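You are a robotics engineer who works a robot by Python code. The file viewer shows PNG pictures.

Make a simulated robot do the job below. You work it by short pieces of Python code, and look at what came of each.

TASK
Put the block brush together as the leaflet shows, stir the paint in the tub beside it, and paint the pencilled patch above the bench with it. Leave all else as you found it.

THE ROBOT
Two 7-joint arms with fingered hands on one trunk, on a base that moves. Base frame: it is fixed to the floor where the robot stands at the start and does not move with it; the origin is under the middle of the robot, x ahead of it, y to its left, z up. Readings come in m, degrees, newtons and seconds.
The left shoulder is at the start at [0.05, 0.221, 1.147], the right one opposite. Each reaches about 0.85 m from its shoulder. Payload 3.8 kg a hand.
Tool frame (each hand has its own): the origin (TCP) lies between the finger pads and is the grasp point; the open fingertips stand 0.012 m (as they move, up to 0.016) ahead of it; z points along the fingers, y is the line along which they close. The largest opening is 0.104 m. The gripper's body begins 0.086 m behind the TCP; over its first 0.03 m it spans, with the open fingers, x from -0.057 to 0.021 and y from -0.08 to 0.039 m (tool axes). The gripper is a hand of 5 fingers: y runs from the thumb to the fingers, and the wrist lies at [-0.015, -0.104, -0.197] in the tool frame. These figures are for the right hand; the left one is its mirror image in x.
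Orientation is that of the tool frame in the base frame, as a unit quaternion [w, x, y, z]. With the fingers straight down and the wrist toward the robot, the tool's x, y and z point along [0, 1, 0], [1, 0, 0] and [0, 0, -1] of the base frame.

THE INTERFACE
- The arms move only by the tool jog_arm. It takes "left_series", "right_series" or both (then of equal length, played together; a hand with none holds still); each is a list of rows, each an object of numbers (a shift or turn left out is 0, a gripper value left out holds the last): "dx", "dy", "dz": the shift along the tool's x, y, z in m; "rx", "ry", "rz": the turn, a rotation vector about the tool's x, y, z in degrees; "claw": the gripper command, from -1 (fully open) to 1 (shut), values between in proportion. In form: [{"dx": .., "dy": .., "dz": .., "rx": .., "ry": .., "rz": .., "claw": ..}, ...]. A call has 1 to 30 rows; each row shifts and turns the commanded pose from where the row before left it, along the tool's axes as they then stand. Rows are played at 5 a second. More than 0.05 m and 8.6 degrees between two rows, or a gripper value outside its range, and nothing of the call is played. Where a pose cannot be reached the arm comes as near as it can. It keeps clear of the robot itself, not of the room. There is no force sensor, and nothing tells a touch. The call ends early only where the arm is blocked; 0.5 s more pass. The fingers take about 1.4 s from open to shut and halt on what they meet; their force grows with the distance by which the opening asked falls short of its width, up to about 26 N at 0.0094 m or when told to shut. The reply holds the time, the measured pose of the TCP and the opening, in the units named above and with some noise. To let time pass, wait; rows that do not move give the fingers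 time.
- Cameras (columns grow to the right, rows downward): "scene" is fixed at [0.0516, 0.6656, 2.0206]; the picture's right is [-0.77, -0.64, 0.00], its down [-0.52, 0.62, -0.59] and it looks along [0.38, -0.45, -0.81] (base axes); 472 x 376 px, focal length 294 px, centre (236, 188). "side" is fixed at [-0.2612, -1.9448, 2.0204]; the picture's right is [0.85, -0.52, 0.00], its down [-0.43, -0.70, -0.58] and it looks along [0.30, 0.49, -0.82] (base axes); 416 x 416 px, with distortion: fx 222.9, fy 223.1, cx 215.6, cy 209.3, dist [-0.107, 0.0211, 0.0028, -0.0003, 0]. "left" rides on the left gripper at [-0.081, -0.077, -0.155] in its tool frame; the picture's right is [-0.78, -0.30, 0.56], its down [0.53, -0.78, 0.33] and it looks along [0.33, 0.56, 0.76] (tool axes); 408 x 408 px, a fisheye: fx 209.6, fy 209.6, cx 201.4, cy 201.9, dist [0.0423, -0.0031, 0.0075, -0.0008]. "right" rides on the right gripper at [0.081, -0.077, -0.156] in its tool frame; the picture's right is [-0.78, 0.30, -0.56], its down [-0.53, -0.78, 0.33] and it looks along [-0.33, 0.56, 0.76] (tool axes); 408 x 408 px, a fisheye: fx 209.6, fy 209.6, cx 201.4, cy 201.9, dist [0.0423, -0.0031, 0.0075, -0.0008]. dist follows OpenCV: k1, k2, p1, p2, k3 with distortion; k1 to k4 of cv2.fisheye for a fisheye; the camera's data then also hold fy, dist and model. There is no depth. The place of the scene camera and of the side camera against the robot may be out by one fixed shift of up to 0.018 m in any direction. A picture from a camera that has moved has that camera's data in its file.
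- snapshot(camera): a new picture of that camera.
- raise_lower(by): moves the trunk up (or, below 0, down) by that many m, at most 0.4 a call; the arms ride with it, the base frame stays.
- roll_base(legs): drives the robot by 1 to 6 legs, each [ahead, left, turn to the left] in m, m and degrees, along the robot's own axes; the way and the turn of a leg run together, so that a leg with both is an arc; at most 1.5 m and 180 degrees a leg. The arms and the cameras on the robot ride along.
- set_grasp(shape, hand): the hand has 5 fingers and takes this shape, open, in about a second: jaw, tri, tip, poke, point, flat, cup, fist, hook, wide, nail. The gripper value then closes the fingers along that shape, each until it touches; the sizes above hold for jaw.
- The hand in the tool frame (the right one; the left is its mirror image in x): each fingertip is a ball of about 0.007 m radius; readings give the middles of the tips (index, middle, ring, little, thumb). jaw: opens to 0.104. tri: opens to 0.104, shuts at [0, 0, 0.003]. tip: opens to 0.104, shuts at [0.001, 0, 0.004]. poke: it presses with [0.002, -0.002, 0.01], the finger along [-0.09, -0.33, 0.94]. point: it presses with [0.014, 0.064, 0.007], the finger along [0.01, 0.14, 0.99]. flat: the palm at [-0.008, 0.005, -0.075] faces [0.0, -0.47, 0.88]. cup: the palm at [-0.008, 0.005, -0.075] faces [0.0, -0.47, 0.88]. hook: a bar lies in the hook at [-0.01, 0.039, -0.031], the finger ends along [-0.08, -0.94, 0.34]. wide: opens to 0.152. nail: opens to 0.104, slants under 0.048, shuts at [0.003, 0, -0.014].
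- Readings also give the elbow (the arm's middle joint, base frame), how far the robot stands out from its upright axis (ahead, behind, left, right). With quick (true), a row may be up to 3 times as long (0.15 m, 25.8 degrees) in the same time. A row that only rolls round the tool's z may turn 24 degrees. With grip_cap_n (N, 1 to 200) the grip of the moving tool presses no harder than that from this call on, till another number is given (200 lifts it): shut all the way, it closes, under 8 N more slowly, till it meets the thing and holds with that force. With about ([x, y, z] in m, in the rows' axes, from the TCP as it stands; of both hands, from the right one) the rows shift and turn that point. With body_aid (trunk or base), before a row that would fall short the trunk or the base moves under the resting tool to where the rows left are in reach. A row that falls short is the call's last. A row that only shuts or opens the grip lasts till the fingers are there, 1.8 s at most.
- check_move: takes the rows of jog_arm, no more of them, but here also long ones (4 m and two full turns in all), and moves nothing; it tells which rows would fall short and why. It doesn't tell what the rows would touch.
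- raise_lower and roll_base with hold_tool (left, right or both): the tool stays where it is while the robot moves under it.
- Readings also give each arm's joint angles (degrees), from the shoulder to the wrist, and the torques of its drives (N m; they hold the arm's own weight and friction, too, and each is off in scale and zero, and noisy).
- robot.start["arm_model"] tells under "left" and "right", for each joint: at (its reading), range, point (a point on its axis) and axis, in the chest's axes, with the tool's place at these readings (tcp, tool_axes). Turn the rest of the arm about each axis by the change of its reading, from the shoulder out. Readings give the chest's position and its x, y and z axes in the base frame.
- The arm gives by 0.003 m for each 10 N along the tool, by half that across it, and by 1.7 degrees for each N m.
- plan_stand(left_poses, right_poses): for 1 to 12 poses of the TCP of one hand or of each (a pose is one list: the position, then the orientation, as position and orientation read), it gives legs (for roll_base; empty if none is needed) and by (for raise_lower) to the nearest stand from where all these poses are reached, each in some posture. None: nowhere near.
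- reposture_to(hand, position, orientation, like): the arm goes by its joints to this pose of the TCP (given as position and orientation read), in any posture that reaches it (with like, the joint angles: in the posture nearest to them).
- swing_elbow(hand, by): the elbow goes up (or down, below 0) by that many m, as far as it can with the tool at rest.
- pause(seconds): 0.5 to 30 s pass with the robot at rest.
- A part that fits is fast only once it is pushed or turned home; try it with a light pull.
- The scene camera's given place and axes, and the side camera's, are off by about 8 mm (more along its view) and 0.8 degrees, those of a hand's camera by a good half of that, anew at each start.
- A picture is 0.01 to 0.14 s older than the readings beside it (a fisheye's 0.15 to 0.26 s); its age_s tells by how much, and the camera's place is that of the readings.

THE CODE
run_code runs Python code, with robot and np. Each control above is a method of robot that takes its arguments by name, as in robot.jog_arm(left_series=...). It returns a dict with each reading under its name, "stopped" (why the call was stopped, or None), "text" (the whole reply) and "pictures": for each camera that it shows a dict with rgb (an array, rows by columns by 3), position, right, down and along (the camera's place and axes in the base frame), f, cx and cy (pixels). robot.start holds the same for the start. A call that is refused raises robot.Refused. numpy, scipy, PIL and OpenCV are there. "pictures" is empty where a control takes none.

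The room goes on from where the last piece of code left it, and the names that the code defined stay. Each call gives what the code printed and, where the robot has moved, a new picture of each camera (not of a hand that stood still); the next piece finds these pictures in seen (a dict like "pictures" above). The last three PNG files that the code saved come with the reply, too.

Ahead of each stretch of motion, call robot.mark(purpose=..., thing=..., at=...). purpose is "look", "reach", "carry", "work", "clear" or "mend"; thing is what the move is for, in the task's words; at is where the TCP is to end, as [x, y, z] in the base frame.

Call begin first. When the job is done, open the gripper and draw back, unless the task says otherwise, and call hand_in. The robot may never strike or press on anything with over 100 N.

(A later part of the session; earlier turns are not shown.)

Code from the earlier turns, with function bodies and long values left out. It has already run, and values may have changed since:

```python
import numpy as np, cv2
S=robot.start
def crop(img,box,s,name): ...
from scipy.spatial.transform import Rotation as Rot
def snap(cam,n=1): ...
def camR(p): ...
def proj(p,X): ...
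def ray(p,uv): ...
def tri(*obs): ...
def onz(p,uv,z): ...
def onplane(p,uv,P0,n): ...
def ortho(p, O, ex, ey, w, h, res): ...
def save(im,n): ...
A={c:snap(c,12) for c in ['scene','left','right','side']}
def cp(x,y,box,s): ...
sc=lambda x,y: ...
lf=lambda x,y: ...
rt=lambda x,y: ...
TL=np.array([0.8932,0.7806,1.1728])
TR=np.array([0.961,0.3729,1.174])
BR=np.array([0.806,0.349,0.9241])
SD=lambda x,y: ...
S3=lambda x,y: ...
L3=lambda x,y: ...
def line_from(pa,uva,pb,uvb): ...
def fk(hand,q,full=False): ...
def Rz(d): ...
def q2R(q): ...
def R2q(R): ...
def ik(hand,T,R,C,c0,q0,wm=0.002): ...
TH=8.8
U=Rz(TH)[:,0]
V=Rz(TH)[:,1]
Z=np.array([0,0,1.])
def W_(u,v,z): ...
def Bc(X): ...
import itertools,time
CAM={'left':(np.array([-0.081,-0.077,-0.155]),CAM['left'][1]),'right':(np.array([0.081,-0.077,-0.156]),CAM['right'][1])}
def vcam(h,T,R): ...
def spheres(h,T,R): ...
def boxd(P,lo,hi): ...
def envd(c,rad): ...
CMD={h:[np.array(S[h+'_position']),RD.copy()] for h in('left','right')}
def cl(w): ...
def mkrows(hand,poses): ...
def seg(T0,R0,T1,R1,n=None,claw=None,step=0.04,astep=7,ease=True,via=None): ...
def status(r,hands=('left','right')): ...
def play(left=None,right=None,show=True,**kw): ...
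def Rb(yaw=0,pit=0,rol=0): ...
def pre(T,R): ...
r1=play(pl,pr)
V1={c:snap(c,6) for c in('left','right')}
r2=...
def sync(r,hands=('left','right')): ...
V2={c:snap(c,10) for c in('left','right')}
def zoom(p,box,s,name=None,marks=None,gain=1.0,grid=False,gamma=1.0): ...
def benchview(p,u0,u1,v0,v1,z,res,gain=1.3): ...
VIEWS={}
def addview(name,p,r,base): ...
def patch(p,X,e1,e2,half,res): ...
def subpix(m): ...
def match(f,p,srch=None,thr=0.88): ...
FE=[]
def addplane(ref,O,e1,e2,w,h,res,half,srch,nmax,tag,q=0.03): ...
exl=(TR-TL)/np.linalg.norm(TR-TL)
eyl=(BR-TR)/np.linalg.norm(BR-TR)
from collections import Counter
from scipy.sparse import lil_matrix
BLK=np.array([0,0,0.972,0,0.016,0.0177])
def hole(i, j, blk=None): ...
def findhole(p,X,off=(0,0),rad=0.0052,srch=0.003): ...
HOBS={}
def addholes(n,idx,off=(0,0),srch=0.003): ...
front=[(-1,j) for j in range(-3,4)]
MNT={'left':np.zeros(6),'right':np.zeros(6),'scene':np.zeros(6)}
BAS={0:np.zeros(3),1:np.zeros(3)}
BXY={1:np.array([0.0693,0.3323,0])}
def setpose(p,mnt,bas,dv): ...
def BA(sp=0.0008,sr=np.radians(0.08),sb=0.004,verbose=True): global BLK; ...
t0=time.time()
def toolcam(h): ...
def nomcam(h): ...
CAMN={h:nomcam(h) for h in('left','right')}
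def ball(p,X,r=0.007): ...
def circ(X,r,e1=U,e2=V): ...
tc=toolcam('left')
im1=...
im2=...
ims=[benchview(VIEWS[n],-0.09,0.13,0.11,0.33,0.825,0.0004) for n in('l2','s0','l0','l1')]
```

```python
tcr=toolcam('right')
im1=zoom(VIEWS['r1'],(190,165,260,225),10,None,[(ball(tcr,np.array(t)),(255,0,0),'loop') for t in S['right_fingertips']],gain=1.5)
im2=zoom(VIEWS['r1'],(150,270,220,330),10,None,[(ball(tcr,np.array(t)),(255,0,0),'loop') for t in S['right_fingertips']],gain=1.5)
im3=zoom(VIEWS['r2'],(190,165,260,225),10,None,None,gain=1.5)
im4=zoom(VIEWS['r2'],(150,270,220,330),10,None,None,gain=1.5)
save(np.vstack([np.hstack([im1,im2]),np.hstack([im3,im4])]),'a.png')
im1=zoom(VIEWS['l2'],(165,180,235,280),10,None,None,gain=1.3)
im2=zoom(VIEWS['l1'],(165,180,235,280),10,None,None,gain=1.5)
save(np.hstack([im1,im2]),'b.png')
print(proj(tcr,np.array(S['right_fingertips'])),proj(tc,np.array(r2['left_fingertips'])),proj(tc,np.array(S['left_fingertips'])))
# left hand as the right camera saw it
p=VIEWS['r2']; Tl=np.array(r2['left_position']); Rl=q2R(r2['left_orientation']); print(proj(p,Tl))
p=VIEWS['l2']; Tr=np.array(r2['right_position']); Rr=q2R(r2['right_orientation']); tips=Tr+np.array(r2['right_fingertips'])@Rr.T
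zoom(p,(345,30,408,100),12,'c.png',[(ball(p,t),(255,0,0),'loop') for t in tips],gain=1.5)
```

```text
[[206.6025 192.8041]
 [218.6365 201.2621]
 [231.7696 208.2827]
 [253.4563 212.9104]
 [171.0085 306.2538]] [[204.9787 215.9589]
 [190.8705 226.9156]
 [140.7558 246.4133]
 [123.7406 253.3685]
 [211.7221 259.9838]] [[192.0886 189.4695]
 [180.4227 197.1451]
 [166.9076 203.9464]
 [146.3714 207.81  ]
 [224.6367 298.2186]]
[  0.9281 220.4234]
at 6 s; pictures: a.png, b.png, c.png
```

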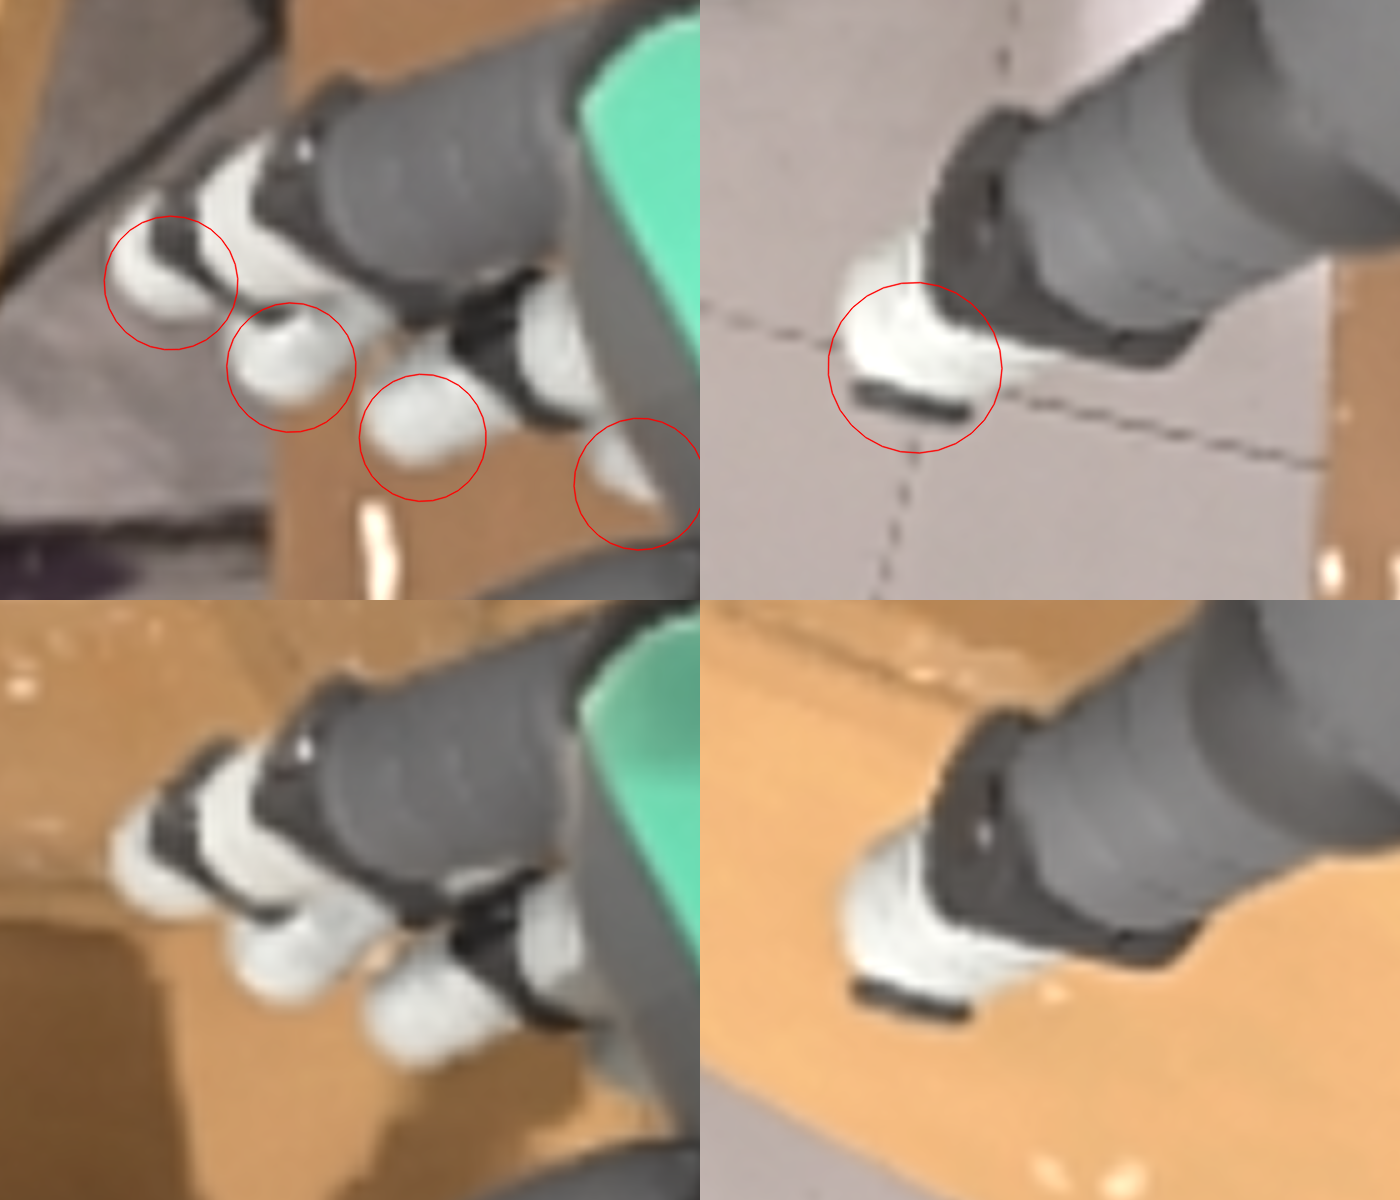

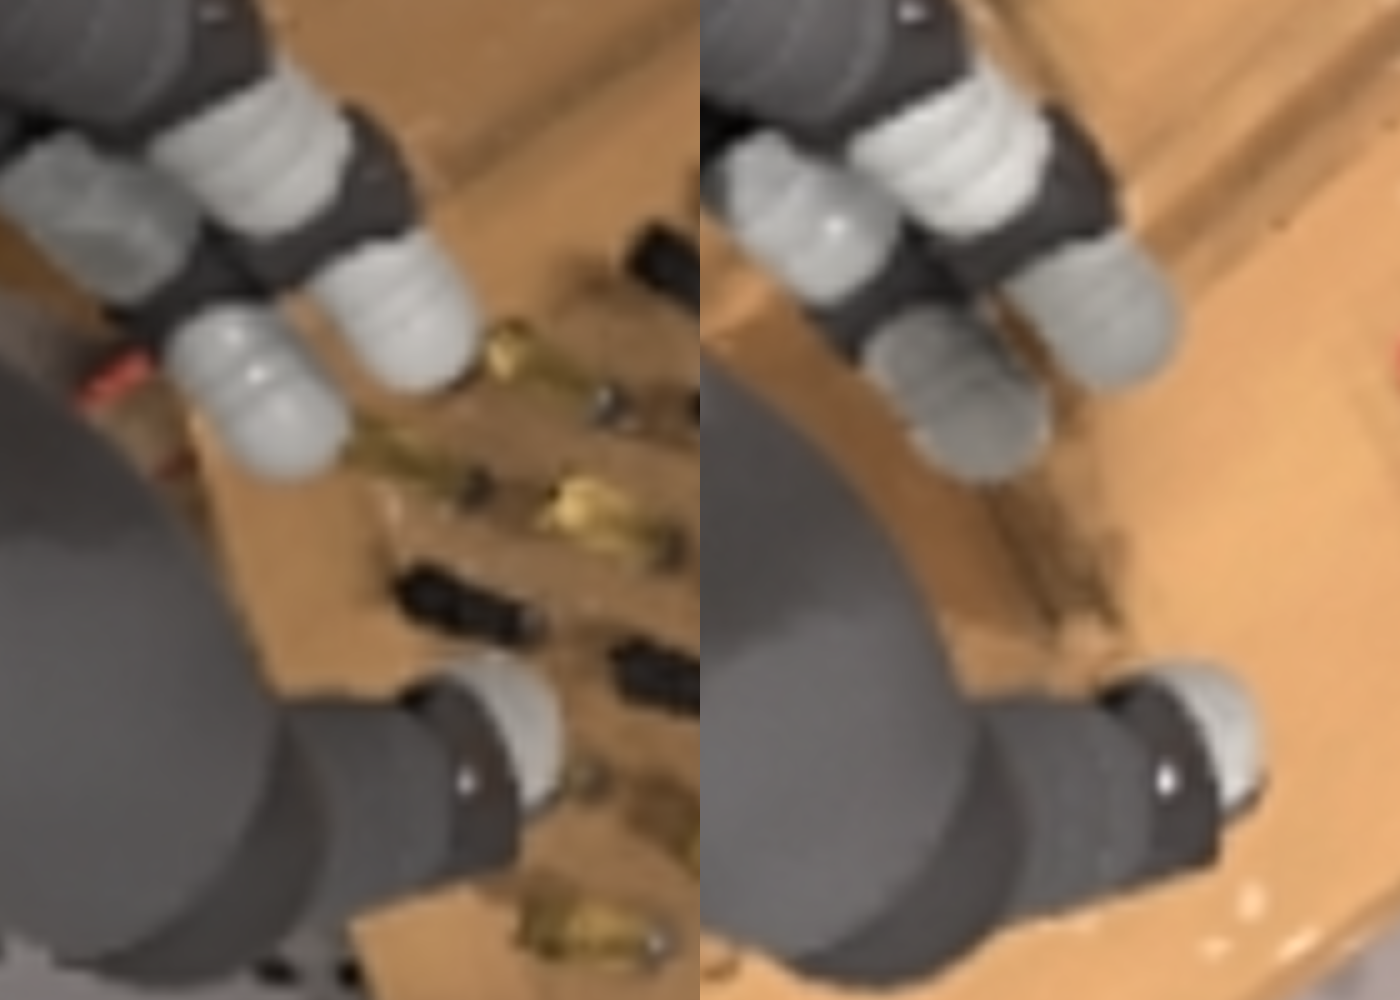

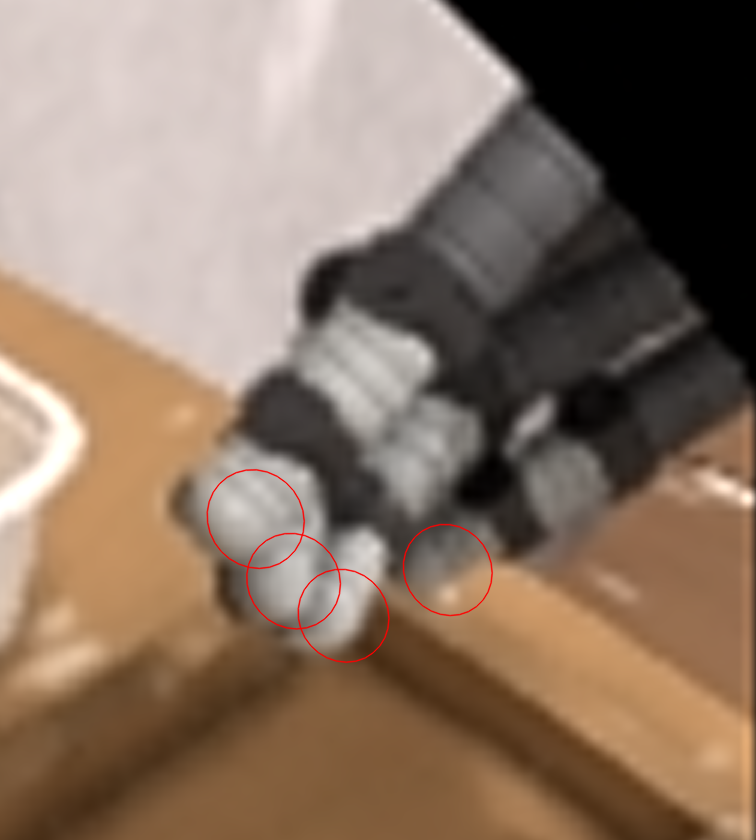

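```python
TIPO={'left':(np.array([r2['left_fingertips'][k] for k in(0,1,4)]+[S['left_fingertips'][k] for k in(0,4)]),np.array([(205.5,212.3),(192.8,221.5),(213.2,253.1),(192.6,185.5),(226,292.5)])),
      'right':(np.array([S['right_fingertips'][k] for k in(0,1,2,4)]),np.array([(206.7,190.0),(218.5,199.0),(231.7,205.3),(171.0,302.0)]))}
def toolcam(h,m=None):
    m=MNT[h] if m is None else m
    p=dict(S['pictures'][h]); t,Rm=CAMN[h]; p['position']=t+Rm@m[:3]; M=Rm@Rot.from_rotvec(m[3:]).as_matrix(); p['right'],p['down'],p['along']=M.T; return p
from scipy.optimize._numdiff import approx_derivative,group_columns
def BA(sp=0.0007,sr=np.radians(0.08),sb=0.004,verbose=True,stip=1.0):
    global BLK
    fe=[f for f in FE if len(f['obs'])>=3]; vn=list(VIEWS); nb=18+3+6; nv=6*len(vn)
    x0=np.r_[MNT['left'],MNT['right'],MNT['scene'],BAS[0],BLK*[1,1,1,0.01,1,1],np.concatenate([VIEWS[n].get('dv',np.zeros(6)) for n in vn]),np.concatenate([f['X'] for f in fe])]
    ob={n:(np.array([k for k,f in enumerate(fe) if n in f['obs']],int),np.array([f['obs'][n] for f in fe if n in f['obs']]).reshape(-1,2)) for n in vn}
    ho={n:([ij for (m,ij) in HOBS if m==n],np.array([HOBS[(m,ij)] for (m,ij) in HOBS if m==n]).reshape(-1,2)) for n in vn}
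    pri={n:(0.5*(p['T']+p['R']@CAMN[p['name']][0]-p['raw']['position']) if 'T' in p else np.zeros(3)) for n,p in VIEWS.items()}
    def rob(e,c=2.0):
        n2=(e**2).sum(1,keepdims=True)+1e-12; return (e*np.sqrt(c*c*np.log1p(n2/c/c)/n2)).ravel()
    def fun(x,ret=False):
        mn={'left':x[0:6],'right':x[6:12],'scene':x[12:18]}; bs={0:x[18:21],1:np.zeros(3)}; blk=x[21:27]/[1,1,1,0.01,1,1]
        X=x[nb+nv:].reshape(-1,3); out=[]; st={}
        for k,n in enumerate(vn):
            p=VIEWS[n]; dv=x[nb+6*k:nb+6*k+6]; setpose(p,mn[p['name']],bs[p['base']],dv)
            e=proj(p,X[ob[n][0]])-ob[n][1]; out.append(rob(e/0.18))
            Rb_=Rz(TH+blk[3]); H=W_(*blk[:3])+np.array([[i*blk[5],j*blk[4],0] for i,j in ho[n][0]]).reshape(-1,3)@Rb_.T
            e2=proj(p,H)-ho[n][1]; out.append(rob(e2/0.15)); out.append(np.r_[(dv[:3]-pri[n])/sp,dv[3:]/sr])
            st[n]=(len(e),round(float(np.median(np.linalg.norm(e,axis=1))),2) if len(e) else 0,len(e2),round(float(np.sqrt(np.mean(e2**2))),2) if len(e2) else 0)
        out.append(np.r_[x[0:3]/0.003,x[3:6]/0.005,x[6:9]/0.003,x[9:12]/0.005,x[12:15]/0.012,x[15:18]/0.012,x[18:20]/sb,x[20]/0.003])
        for h in TIPO:
            e=proj(toolcam(h,mn[h]),TIPO[h][0])-TIPO[h][1]; out.append(e.ravel()/stip); st['tips'+h]=np.round(e,1).tolist()
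        return st if ret else np.concatenate(out)
    rows=len(fun(x0)); sp_=lil_matrix((rows,len(x0)),dtype=int); r0=0
    for k,n in enumerate(vn):
        m=2*len(ob[n][0])+2*len(ho[n][0])+6; sp_[r0:r0+m,:nb]=1; sp_[r0:r0+m,nb+6*k:nb+6*k+6]=1
        for a,kk in enumerate(ob[n][0]): sp_[r0+2*a:r0+2*a+2,nb+nv+3*kk:nb+nv+3*kk+3]=1
        r0+=m
    sp_[r0:,:nb]=1
    sp_=sp_.tocsr(); grp=group_columns(sp_); x=x0; lam=1e-6; f0=fun(x)
    for it in range(40):
        J=approx_derivative(fun,x,method='2-point',abs_step=1e-7,f0=f0,sparsity=(sp_,grp)); H=(J.T@J).toarray(); g=J.T@f0
        while True:
            dx=-np.linalg.solve(H+lam*np.diag(np.diag(H))+1e-3*np.eye(len(x)),g); f1=fun(x+dx)
            if f1@f1<f0@f0 or lam>1e4: break
            lam*=10
        imp=f0@f0-f1@f1; x=x+dx; f0=f1; lam=max(lam/10,1e-9)
        if imp<0.05: break
    st=fun(x,True); cov=np.sqrt(np.diag(np.linalg.inv(H+1e-3*np.eye(len(x)))))
    MNT['left'],MNT['right'],MNT['scene']=x[0:6].copy(),x[6:12].copy(),x[12:18].copy(); BAS[0]=x[18:21].copy(); BLK=x[21:27]/[1,1,1,0.01,1,1]
    for f,X in zip(fe,x[nb+nv:].reshape(-1,3)): f['X']=X.copy()
    if verbose:
        print('it',it,'cost',f0@f0,st)
        for k,h in enumerate(MNT): print(h,MNT[h][:3]*1000,np.degrees(MNT[h][3:]),'sd',cov[6*k:6*k+3]*1000)
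        print('base',BAS[0],'BLK',BLK,cov[21:27])
        if verbose>1:
          for n in vn:
            p=VIEWS[n]
            if 'T' in p: print(n,'dv',np.round(p['dv'][:3]*1000,1),np.round(np.degrees(p['dv'][3:]),2),'tcp-says',np.round(2*pri[n]*1000,1))
addplane('l2',W_(0.1,0.32,0.818),-V,-U,0.2,0.19,0.0007,12,10,25,'tray',0.01)
for f in FE:
    if len(f['obs'])>=3 or f['tag']=='tray':
      for n,p in VIEWS.items():
        if n not in f['obs']:
            o=match(f,p,srch=6)
            if o is not None: f['obs'][n]=o
BA(verbose=2)
print(Bc(np.array([f['X'] for f in FE if f['tag']=='tray' and len(f['obs'])>=3])))
for tag in('bench','wall','floor','table'):
    X=np.array([f['X'] for f in FE if f['tag']==tag and len(f['obs'])>=3]); print(tag,np.round(np.percentile(Bc(X)[:,0 if tag=='wall' else 2],[10,25,50,75,90]),4))
ims=[benchview(VIEWS[n],-0.09,0.13,0.11,0.33,0.818,0.0004) for n in('l2','s0','l0','r2')]
save(np.vstack([np.hstack(ims[0:2]),np.hstack(ims[2:4])]),'b.png')
```

```text
it 5 cost 693.613757978185 {'l0': (90, 0.07, 11, 0.19), 'r0': (64, 0.11, 9, 0.09), 'l1': (73, 0.09, 0, 0), 'r1': (57, 0.08, 0, 0), 'l2': (59, 0.05, 10, 0.05), 'r2': (48, 0.05, 12, 0.17), 's0': (84, 0.08, 0, 0), 'tipsleft': [[0.2, -0.7], [-1.0, 1.1], [-0.7, 1.5], [0.4, 0.4], [-0.7, -0.3]], 'tipsright': [[0.2, 0.5], [0.3, -0.1], [0.0, 0.6], [0.9, -0.1]]}
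left [-0.4487  3.9723 -9.0921] [-0.2352  0.0302  0.2547] sd [0.4763 0.5463 0.9438]
right [ 4.0272  0.4163 -1.2971] [ 0.1382  0.1205 -0.1165] sd [0.533  0.5301 0.9128]
scene [ 5.4623  1.9022 -4.2665] [-0.2576 -0.4415 -0.1282] sd [2.2488 2.4138 2.1898]
base [0.0014 0.0024 0.0014] BLK [0.0058 0.0049 0.9648 0.3653 0.0165 0.018 ] [0.0007 0.0007 0.0008 0.0012 0.     0.0001]
l0 dv [-0.8 -0.2 -1.1] [-0.12 -0.02 -0.04] tcp-says [-0.9  0.1 -1.4]
r0 dv [-0.3  0.8  0.8] [-0.08  0.04  0.03] tcp-says [-0.1 -0.3  0.7]
l1 dv [ 1.  -1.2 -0.2] [0.05 0.12 0.02] tcp-says [ 1.1 -0.9 -0.3]
r1 dv [0.1 0.1 0.4] [ 0.07 -0.05 -0.06] tcp-says [-0.2  0.1  1.1]
l2 dv [ 0.5 -0.5  0.6] [ 0.05 -0.09 -0.02] tcp-says [ 0.7 -0.4  0.3]
r2 dv [ 0.1  0.2 -1.1] [ 0.03  0.05 -0.  ] tcp-says [ 0.4 -0.  -1.4]
[[-0.0607  0.2115  0.8145]]
bench [0.7997 0.7999 0.8025 0.8148 0.8193]
wall [0.3649 0.3654 0.3662 0.3667 0.3675]
floor [-0.0133 -0.0053 -0.0002  0.0032  0.0074]
table [0.7182 0.7182 0.7185 0.719  0.7196]
at 6 s; pictures: b.png
```

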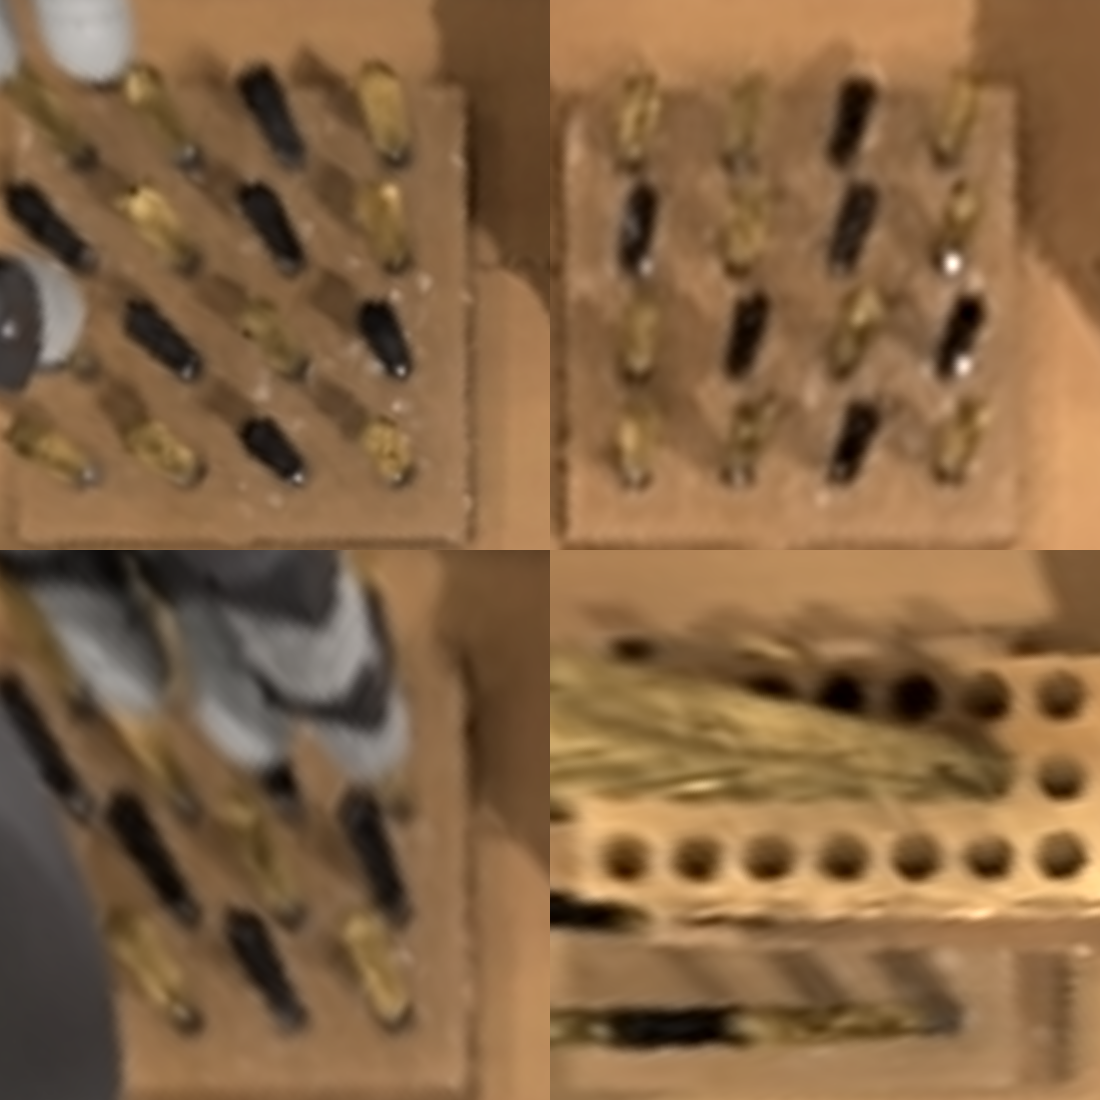

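```python
RO=Rb(-10,-20,60); TO=W_(0.006,-0.225,1.10)-RO@toolcam('right')['position']; print(Bc(TO),envd(*spheres('right',TO,RO)))
RL0=Rb(0.4)
T1=W_(-0.059,0.171,0.91)
pl=seg(*CMD['left'],T1,RL0,n=7); pr=seg(*CMD['right'],TO,RO,n=7)
print(robot.check_move(left_series=mkrows('left',pl),right_series=mkrows('right',pr))['text'])
robot.mark(purpose='reach',thing='first light tuft in the tray',at=T1.tolist())
r3=play(pl,pr)
def newview(name,h,r,n=8,feat=True):
    p=addview(name,snap(h,n),r,1); pri=0.5*(p['T']+p['R']@CAMN[h][0]-p['raw']['position'])
    setpose(p,MNT[h],np.zeros(3),np.r_[pri,0,0,0])
    if feat:
        for f in FE:
            if len(f['obs'])>=2:
                o=match(f,p,srch=6)
                if o is not None: f['obs'][name]=o
    return p
l3=newview('l3','left',r3); r3v=newview('r3','right',r3)
zoom(l3,(130,130,330,330),6,'a.png',gain=1.4); zoom(r3v,(0,120,200,320),6,'b.png',gain=1.3)
```

```text
[ 0.0432 -0.1169  0.9444] 0.044617217099254904
every row is in reach
left fingertips at the last pose, as now bent (base frame): [[0.577, 0.53, 0.907], [0.573, 0.548, 0.907], [0.544, 0.559, 0.966], [0.541, 0.571, 0.973], [0.533, 0.532, 0.908]]
right fingertips at the last pose, as now bent (base frame): [[0.753, 0.289, 0.939], [0.754, 0.281, 0.924], [0.755, 0.27, 0.911], [0.759, 0.246, 0.907], [0.643, 0.253, 0.954]]
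t 8.8 stopped None chest [0.0781, 0.3339, 1.1546] base [0.0692, 0.3319, 9.0]
left B [-0.059   0.1696  0.911 ] err mm [-0.  -1.4  1. ] deg [ 0.09 -0.07 -0.44] w 0.027 q [-49.0, 139.9, 46.3, 118.3, 60.7, -52.4, 89.6]
right B [ 0.0417 -0.1184  0.9453] err mm [-1.6 -1.5  0.9] deg [ 0.07 -0.19 -0.04] w 0.1035 q [57.1, 46.8, -43.6, 75.6, -70.7, 54.6, -158.0]
at 9 s; pictures: scene, right, left, side, a.png, b.png
```

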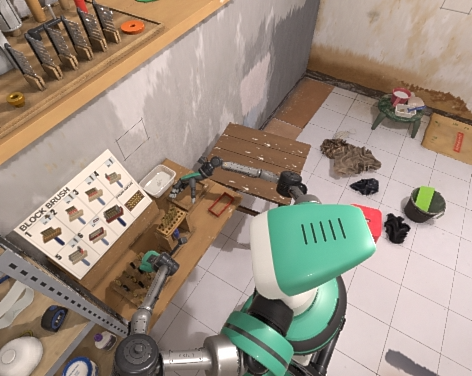

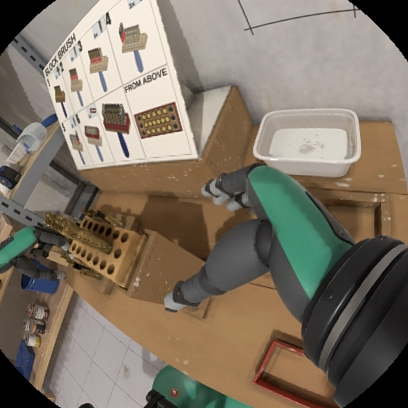

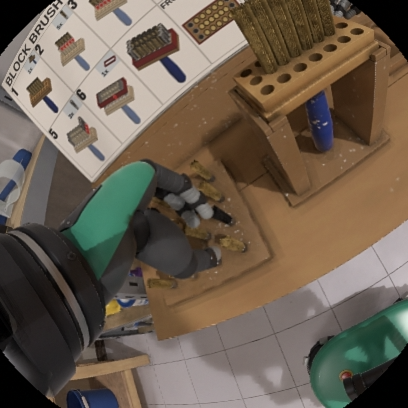

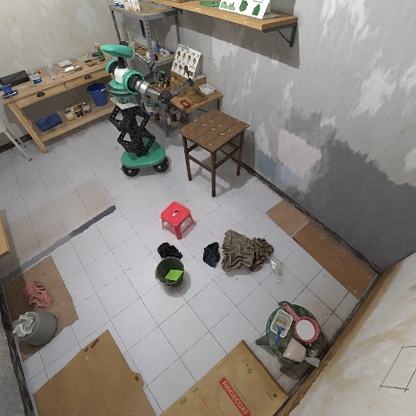

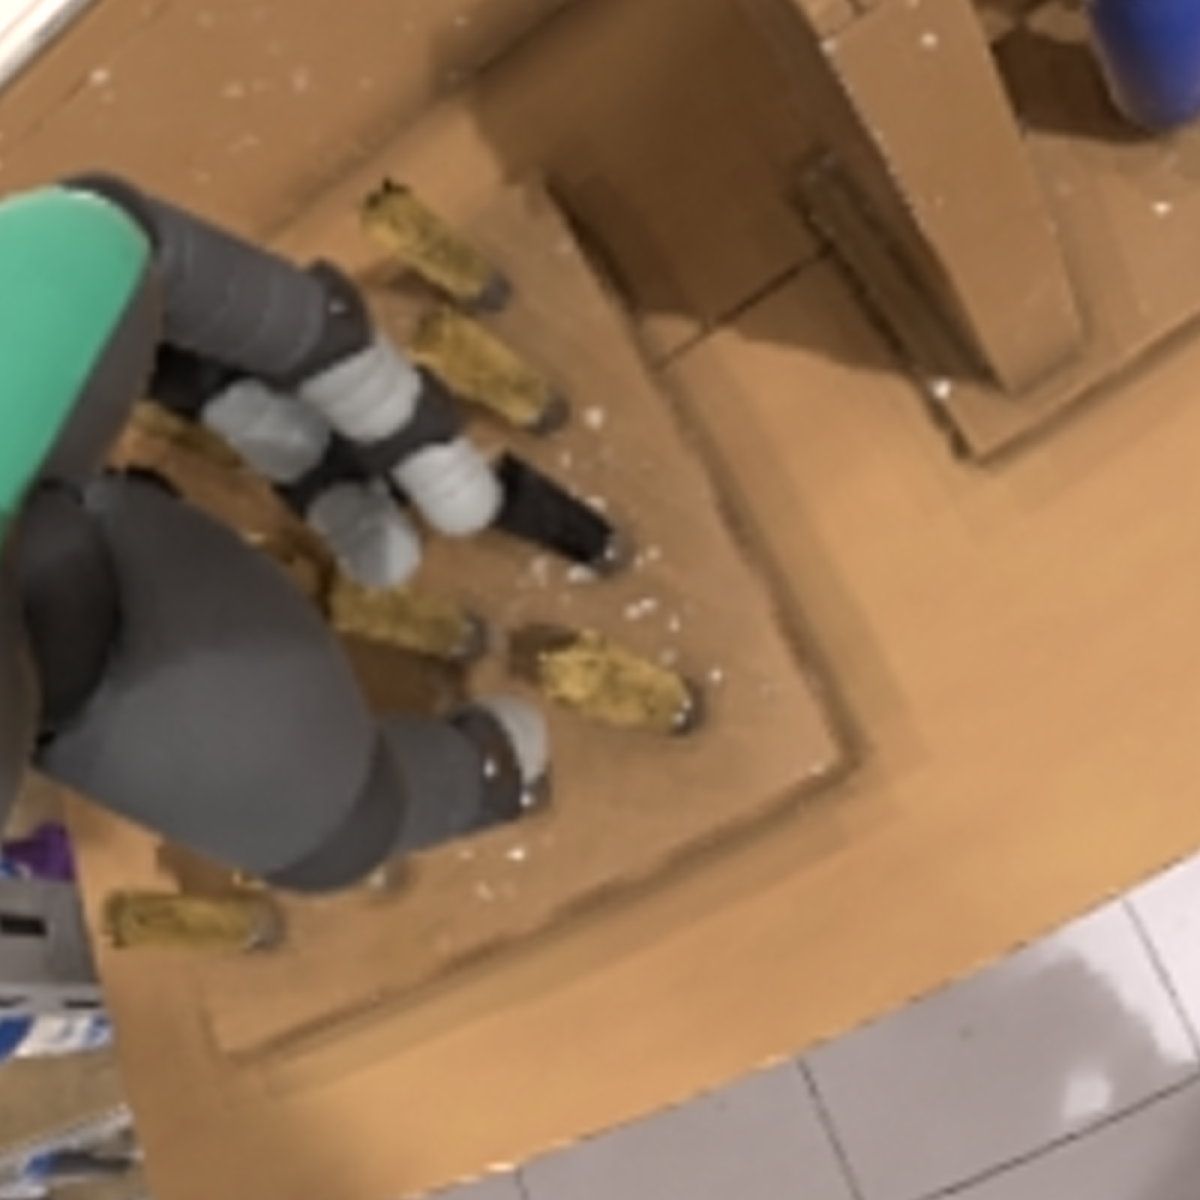

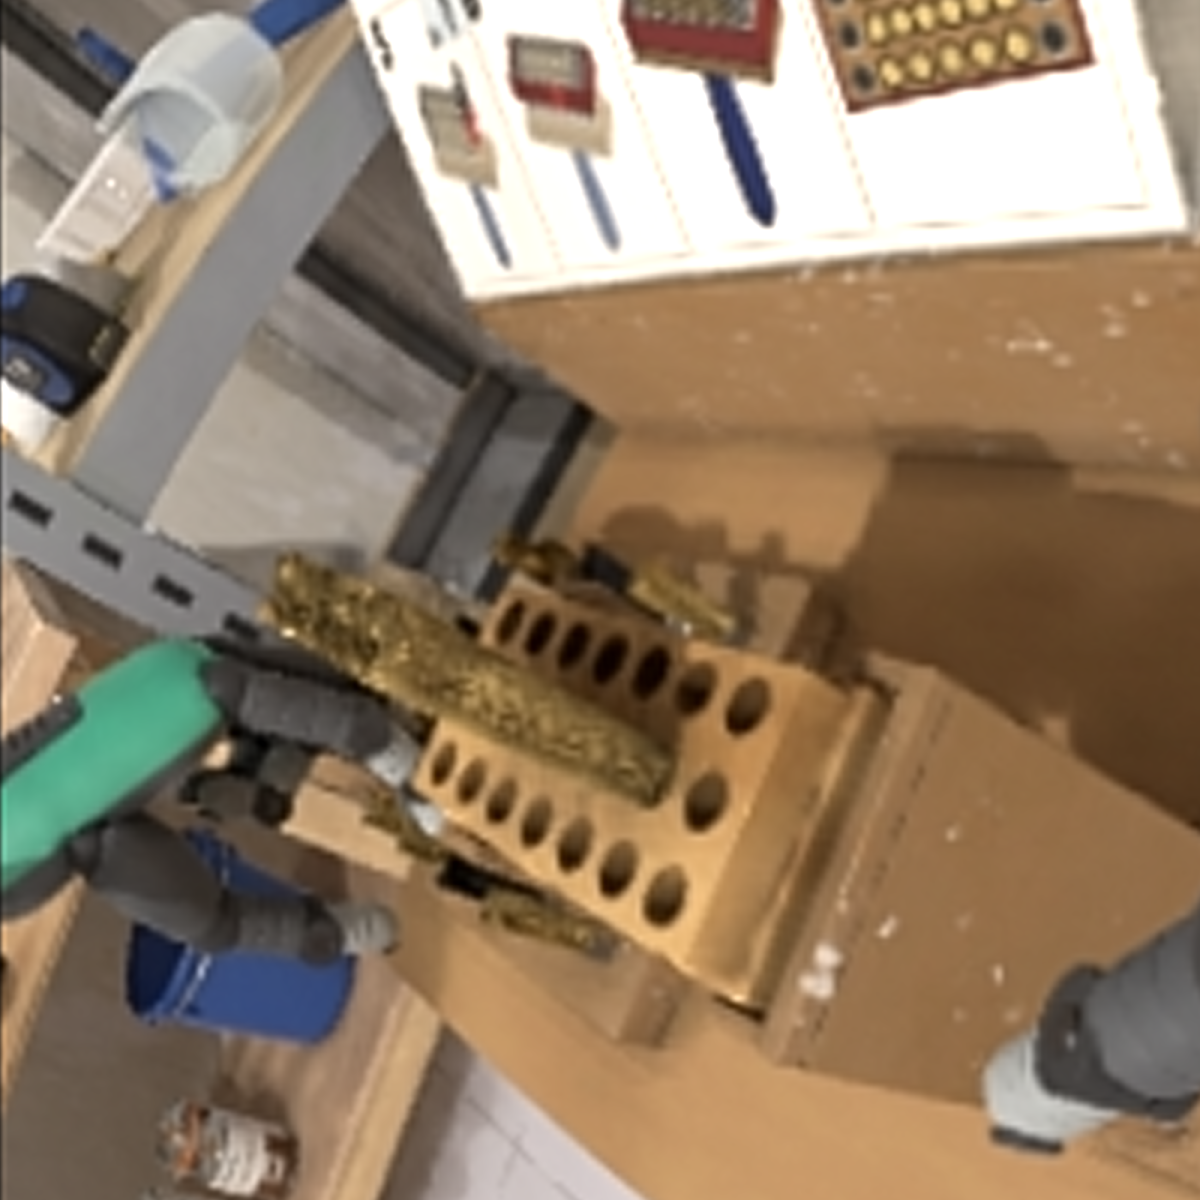

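```python
addholes('l3',front+[(0,3),(0,-3),(1,3)],srch=0.002)
addholes('r3',front+[(0,-3)]+[(1,j) for j in range(-3,4)],srch=0.002)
n0=len(FE)
addplane('l3',W_(0.1,0.32,0.815),-V,-U,0.2,0.19,0.0005,12,10,30,'tray',0.01)
for f in FE[n0:]:
    for n,p in VIEWS.items():
        if n not in f['obs']:
            o=match(f,p,srch=6)
            if o is not None: f['obs'][n]=o
BA(verbose=2)
print(Bc(np.array([f['X'] for f in FE if f['tag']=='tray' and len(f['obs'])>=3])))
def tuftwire(p,X,h,r0=0.0045,r1=0.006,ax=Z):
    out=[(proj(p,circ(X,r0)),(0,255,255),'loop'),(proj(p,circ(X+h*ax,r1)),(255,0,0),'loop')]
    return out
TRAY=np.array([-0.059,0.171,0.815,0.4,0.042])
def trayp(i,j): return W_(*TRAY[:3])+Rz(TH+TRAY[3])@np.array([i*TRAY[4],j*TRAY[4],0])
def traymarks(p,h=0.054): return sum([tuftwire(p,trayp(i,j),h) for i in range(4) for j in range(4)],[])
zoom(l3,(140,150,270,300),9,'a.png',traymarks(l3),gain=1.4)
tips=np.array(r3['left_position'])+np.array(r3['left_fingertips'])@q2R(r3['left_orientation']).T
mid=lambda p,h: sum([tuftwire(p,hole(0,0)+V*k*0.0132,h) for k in(-2.5,2.5)],[])
zoom(r3v,(30,195,150,305),11,'b.png',tuftwire(r3v,trayp(0,0),0.054)+tuftwire(r3v,trayp(3,0),0.054)+[(ball(r3v,t),(255,0,255),'loop') for t in tips]+mid(r3v,0.054),gain=1.3)
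zoom(VIEWS['l2'],(195,180,300,290),11,'c.png',traymarks(VIEWS['l2']),gain=1.4)
```

```text
it 33 cost 855.776162431107 {'l0': (90, 0.07, 11, 0.19), 'r0': (66, 0.13, 9, 0.09), 'l1': (73, 0.09, 0, 0), 'r1': (57, 0.09, 0, 0), 'l2': (61, 0.06, 10, 0.06), 'r2': (50, 0.05, 12, 0.17), 's0': (86, 0.1, 0, 0), 'l3': (22, 0.09, 0, 0), 'r3': (47, 0.06, 13, 0.07), 'tipsleft': [[0.2, -0.6], [-1.0, 1.1], [-0.7, 1.6], [0.4, 0.5], [-0.7, -0.3]], 'tipsright': [[0.2, 0.3], [0.3, -0.2], [0.1, 0.4], [0.8, -0.1]]}
left [-0.5929  3.7522 -9.2255] [-0.2677  0.073   0.256 ] sd [0.4414 0.5155 0.9062]
right [ 4.1087  0.3847 -1.0468] [ 0.0967  0.1037 -0.1051] sd [0.5019 0.5017 0.885 ]
scene [ 4.7733  1.1994 -3.091 ] [-0.2773 -0.3595 -0.1212] sd [2.1124 2.2574 2.0799]
base [0.0007 0.0017 0.0008] BLK [0.0049 0.0037 0.9648 0.3159 0.0164 0.018 ] [0.0006 0.0006 0.0007 0.0009 0.     0.0001]
l0 dv [-0.8 -0.2 -1.2] [-0.1  -0.03 -0.06] tcp-says [-0.9  0.1 -1.4]
r0 dv [-0.3  0.8  1. ] [-0.09  0.05  0.05] tcp-says [-0.1 -0.3  0.7]
l1 dv [ 1.  -1.2 -0.3] [0.07 0.13 0.02] tcp-says [ 1.1 -0.9 -0.3]
r1 dv [0.  0.1 0.5] [ 0.08 -0.04 -0.07] tcp-says [-0.2  0.1  1.1]
l2 dv [-0.1 -1.5  0.5] [ 0.07 -0.08 -0.08] tcp-says [ 0.7 -0.4  0.3]
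r2 dv [-0.7 -1.1 -1.1] [ 0.05  0.06 -0.03] tcp-says [ 0.4 -0.  -1.4]
l3 dv [0.6 0.3 0.4] [-0.07 -0.02  0.07] tcp-says [-0.2 -1.4  0. ]
r3 dv [ 0.7  1.7 -0.1] [-0.04  0.    0.02] tcp-says [-0.1  0.7  0.4]
[[-0.0617  0.2104  0.8146]
 [-0.0576  0.1587  0.8202]
 [-0.0093  0.1881  0.8163]]
at 9 s; pictures: a.png, b.png, c.png
```

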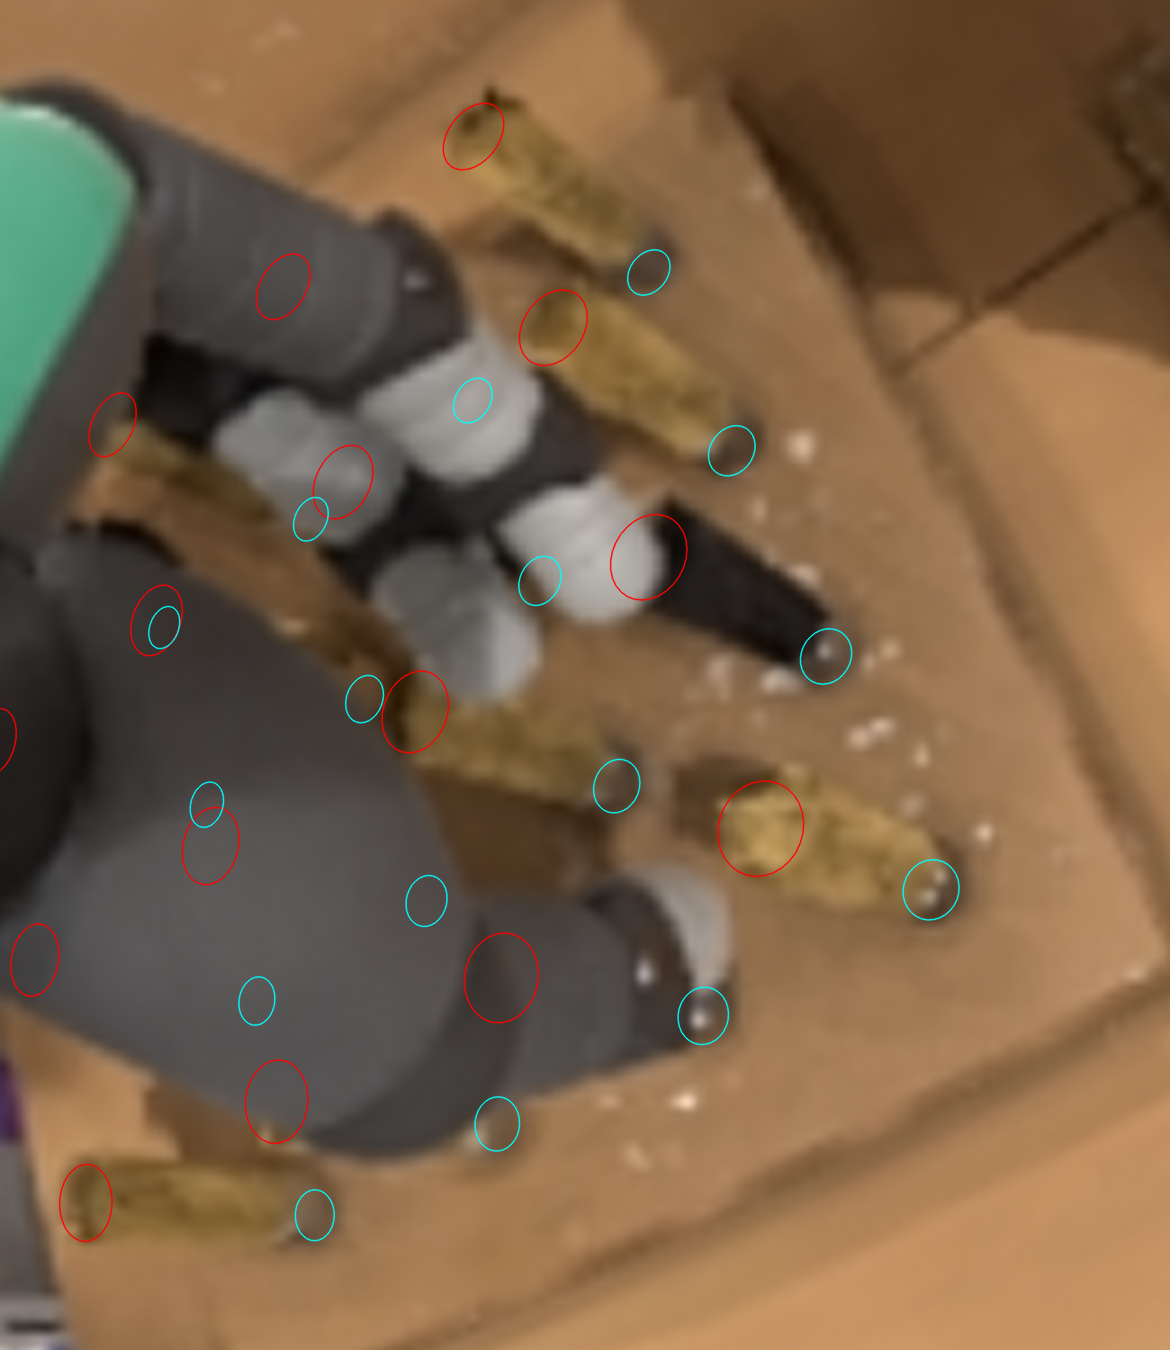

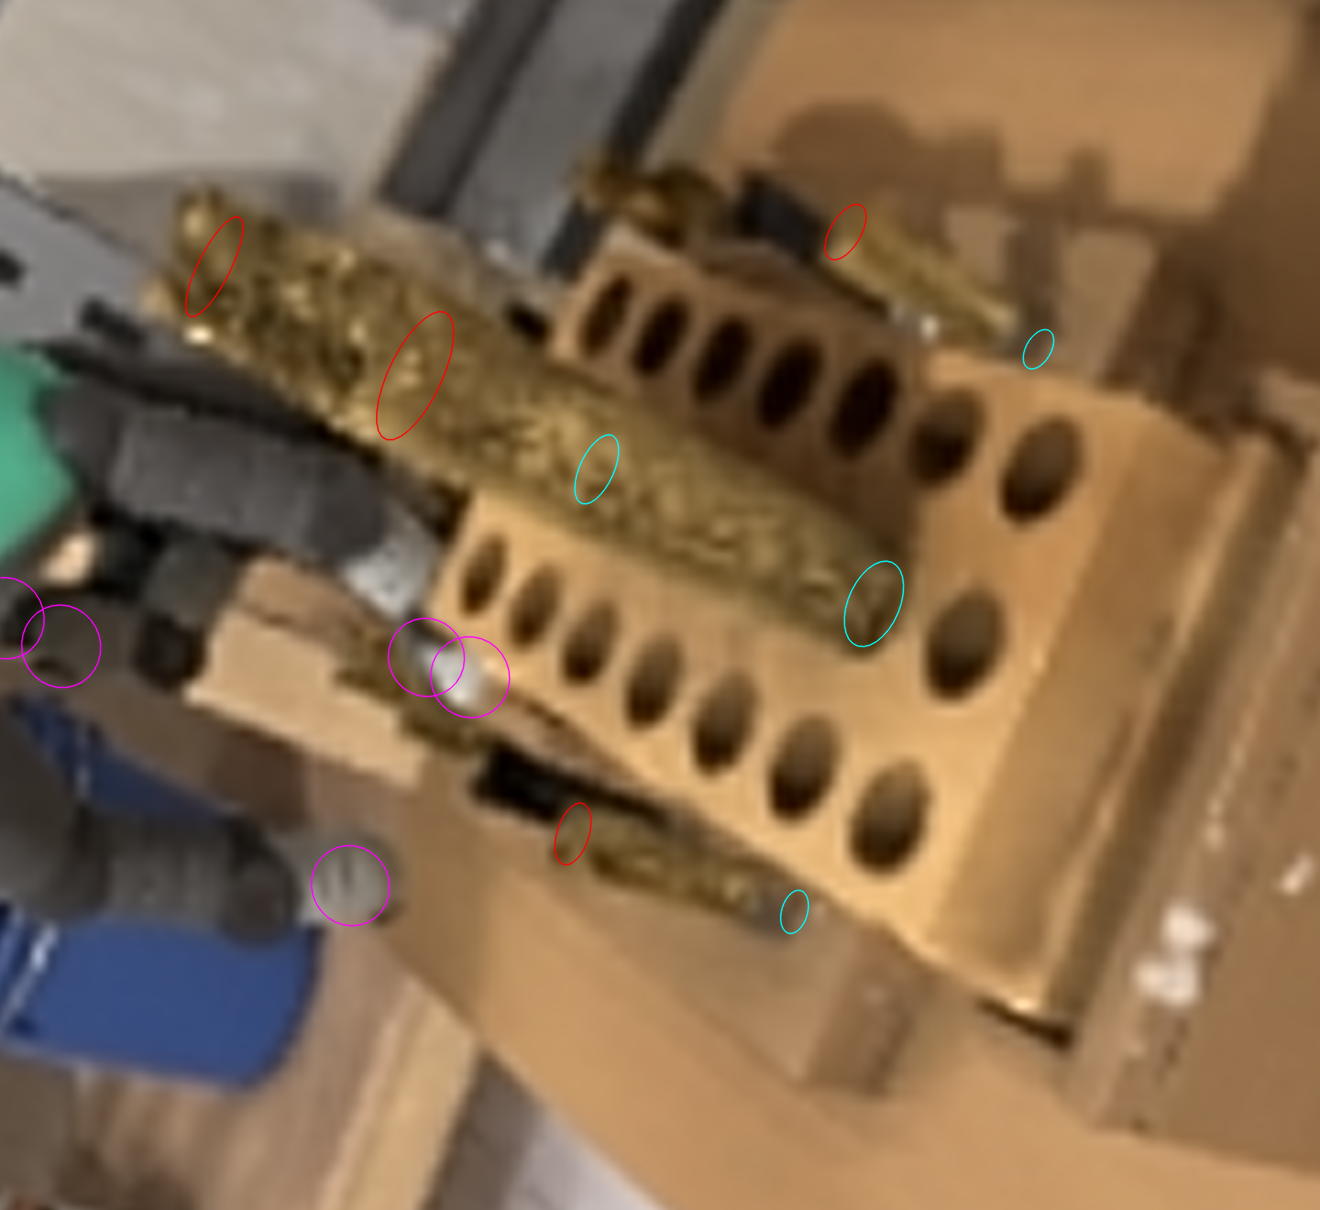

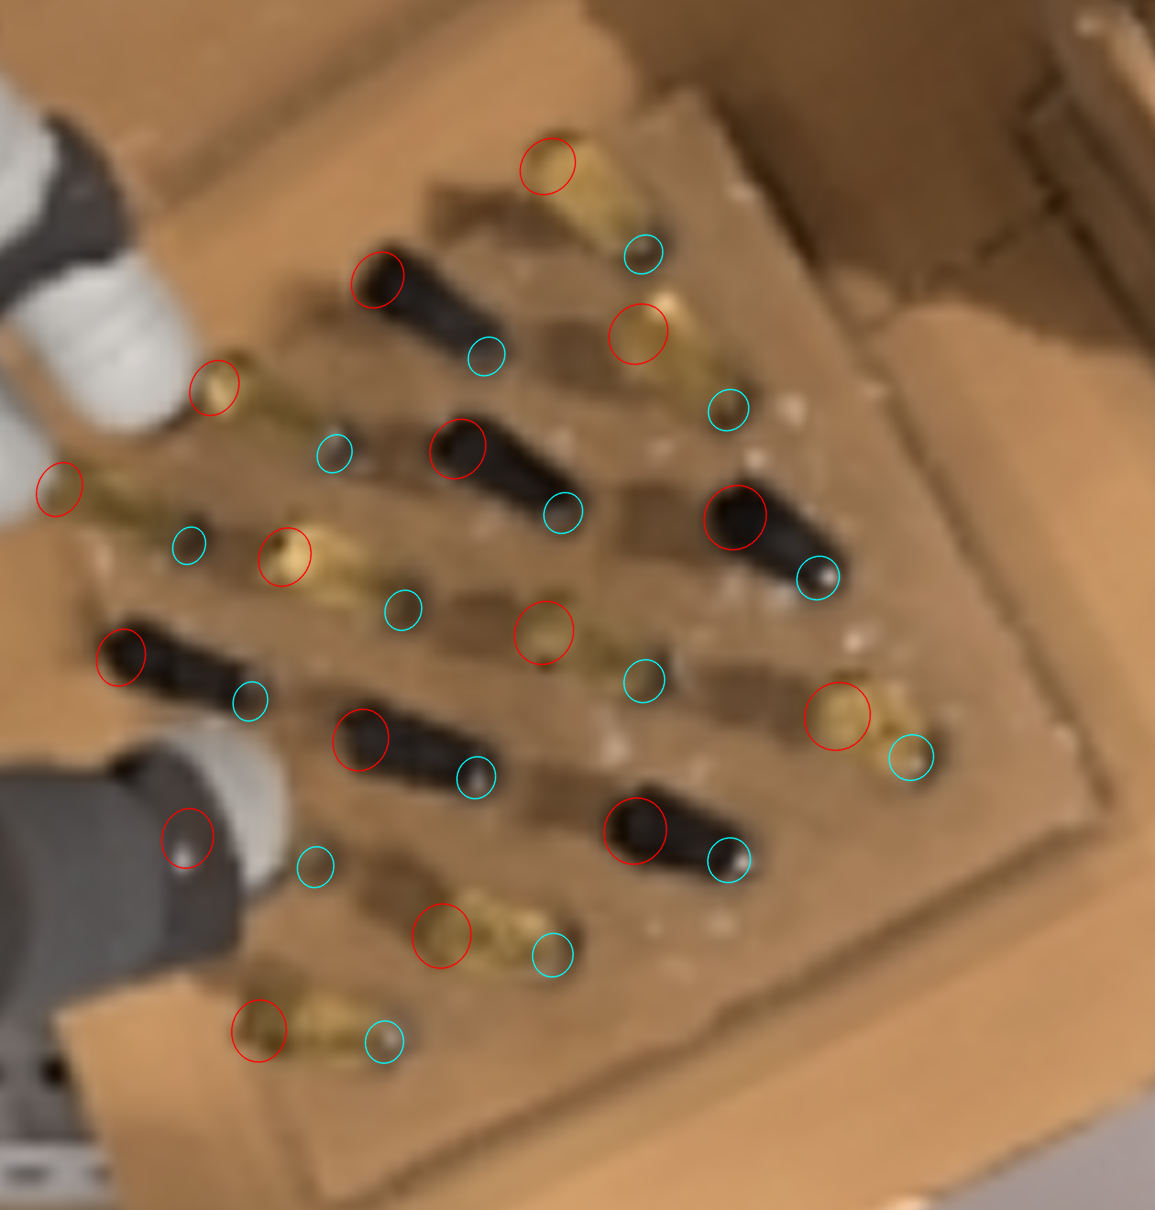

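```python
def tcpv(p):
    tc=toolcam(p['name']); R=camR(p)@camR(tc).T; return p['position']-R@tc['position'],R
addholes('l3',front+[(0,3),(0,-3),(1,3)],srch=0.004)
print([k for k in HOBS if k[0]=='l3'])
BA()
T,R=tcpv(l3); print(Bc(T),Bc(CMD['left'][0]),Rot.from_matrix(R@CMD['left'][1].T).as_rotvec(degrees=True))
T,R=tcpv(r3v); print(Bc(T),Bc(CMD['right'][0]),Rot.from_matrix(R@CMD['right'][1].T).as_rotvec(degrees=True))
TRAY=np.array([-0.0587,0.1700,0.815,0.35,0.042])
zoom(l3,(195,195,255,265),16,'a.png',traymarks(l3),gain=1.4)
zoom(l3,(215,0,408,220),6,'b.png',[(proj(l3,circ(hole(i,j),0.0052)),(0,255,255),'loop') for i in(-1,0,1) for j in range(-3,4)]+mid(l3,0.058),gain=1.4)
zoom(l3,(10,0,250,190),6,'c.png',gain=1.1)
```

```text
[('l3', (-1, -1)), ('l3', (-1, 0)), ('l3', (-1, 1)), ('l3', (-1, 2)), ('l3', (-1, 3)), ('l3', (0, 3)), ('l3', (1, 3))]
it 3 cost 860.6473274652753 {'l0': (90, 0.07, 11, 0.19), 'r0': (66, 0.13, 9, 0.09), 'l1': (73, 0.09, 0, 0), 'r1': (57, 0.09, 0, 0), 'l2': (61, 0.06, 10, 0.06), 'r2': (50, 0.05, 12, 0.17), 's0': (86, 0.1, 0, 0), 'l3': (22, 0.08, 7, 0.04), 'r3': (47, 0.06, 13, 0.07), 'tipsleft': [[0.2, -0.6], [-1.0, 1.2], [-0.7, 1.7], [0.3, 0.5], [-0.6, -0.2]], 'tipsright': [[0.2, 0.3], [0.3, -0.3], [0.1, 0.4], [0.9, -0.1]]}
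left [-0.5964  3.7204 -9.0924] [-0.2742  0.0735  0.2532] sd [0.4334 0.5041 0.8996]
right [ 4.0769  0.3981 -1.0323] [ 0.0883  0.1053 -0.1052] sd [0.4947 0.4973 0.8823]
scene [ 4.7212  1.1556 -2.9134] [-0.2802 -0.3558 -0.1333] sd [2.1049 2.231  2.0656]
base [0.0006 0.0016 0.0009] BLK [0.0047 0.0037 0.9648 0.3276 0.0164 0.018 ] [0.0006 0.0006 0.0007 0.0009 0.     0.    ]
[-0.0581  0.1714  0.9111] [-0.059  0.171  0.91 ] [ 0.0583 -0.0163 -0.3048]
[ 0.0423 -0.1178  0.9446] [ 0.0432 -0.1169  0.9444] [-0.0454 -0.1165 -0.0759]
at 9 s; pictures: a.png, b.png, c.png
```

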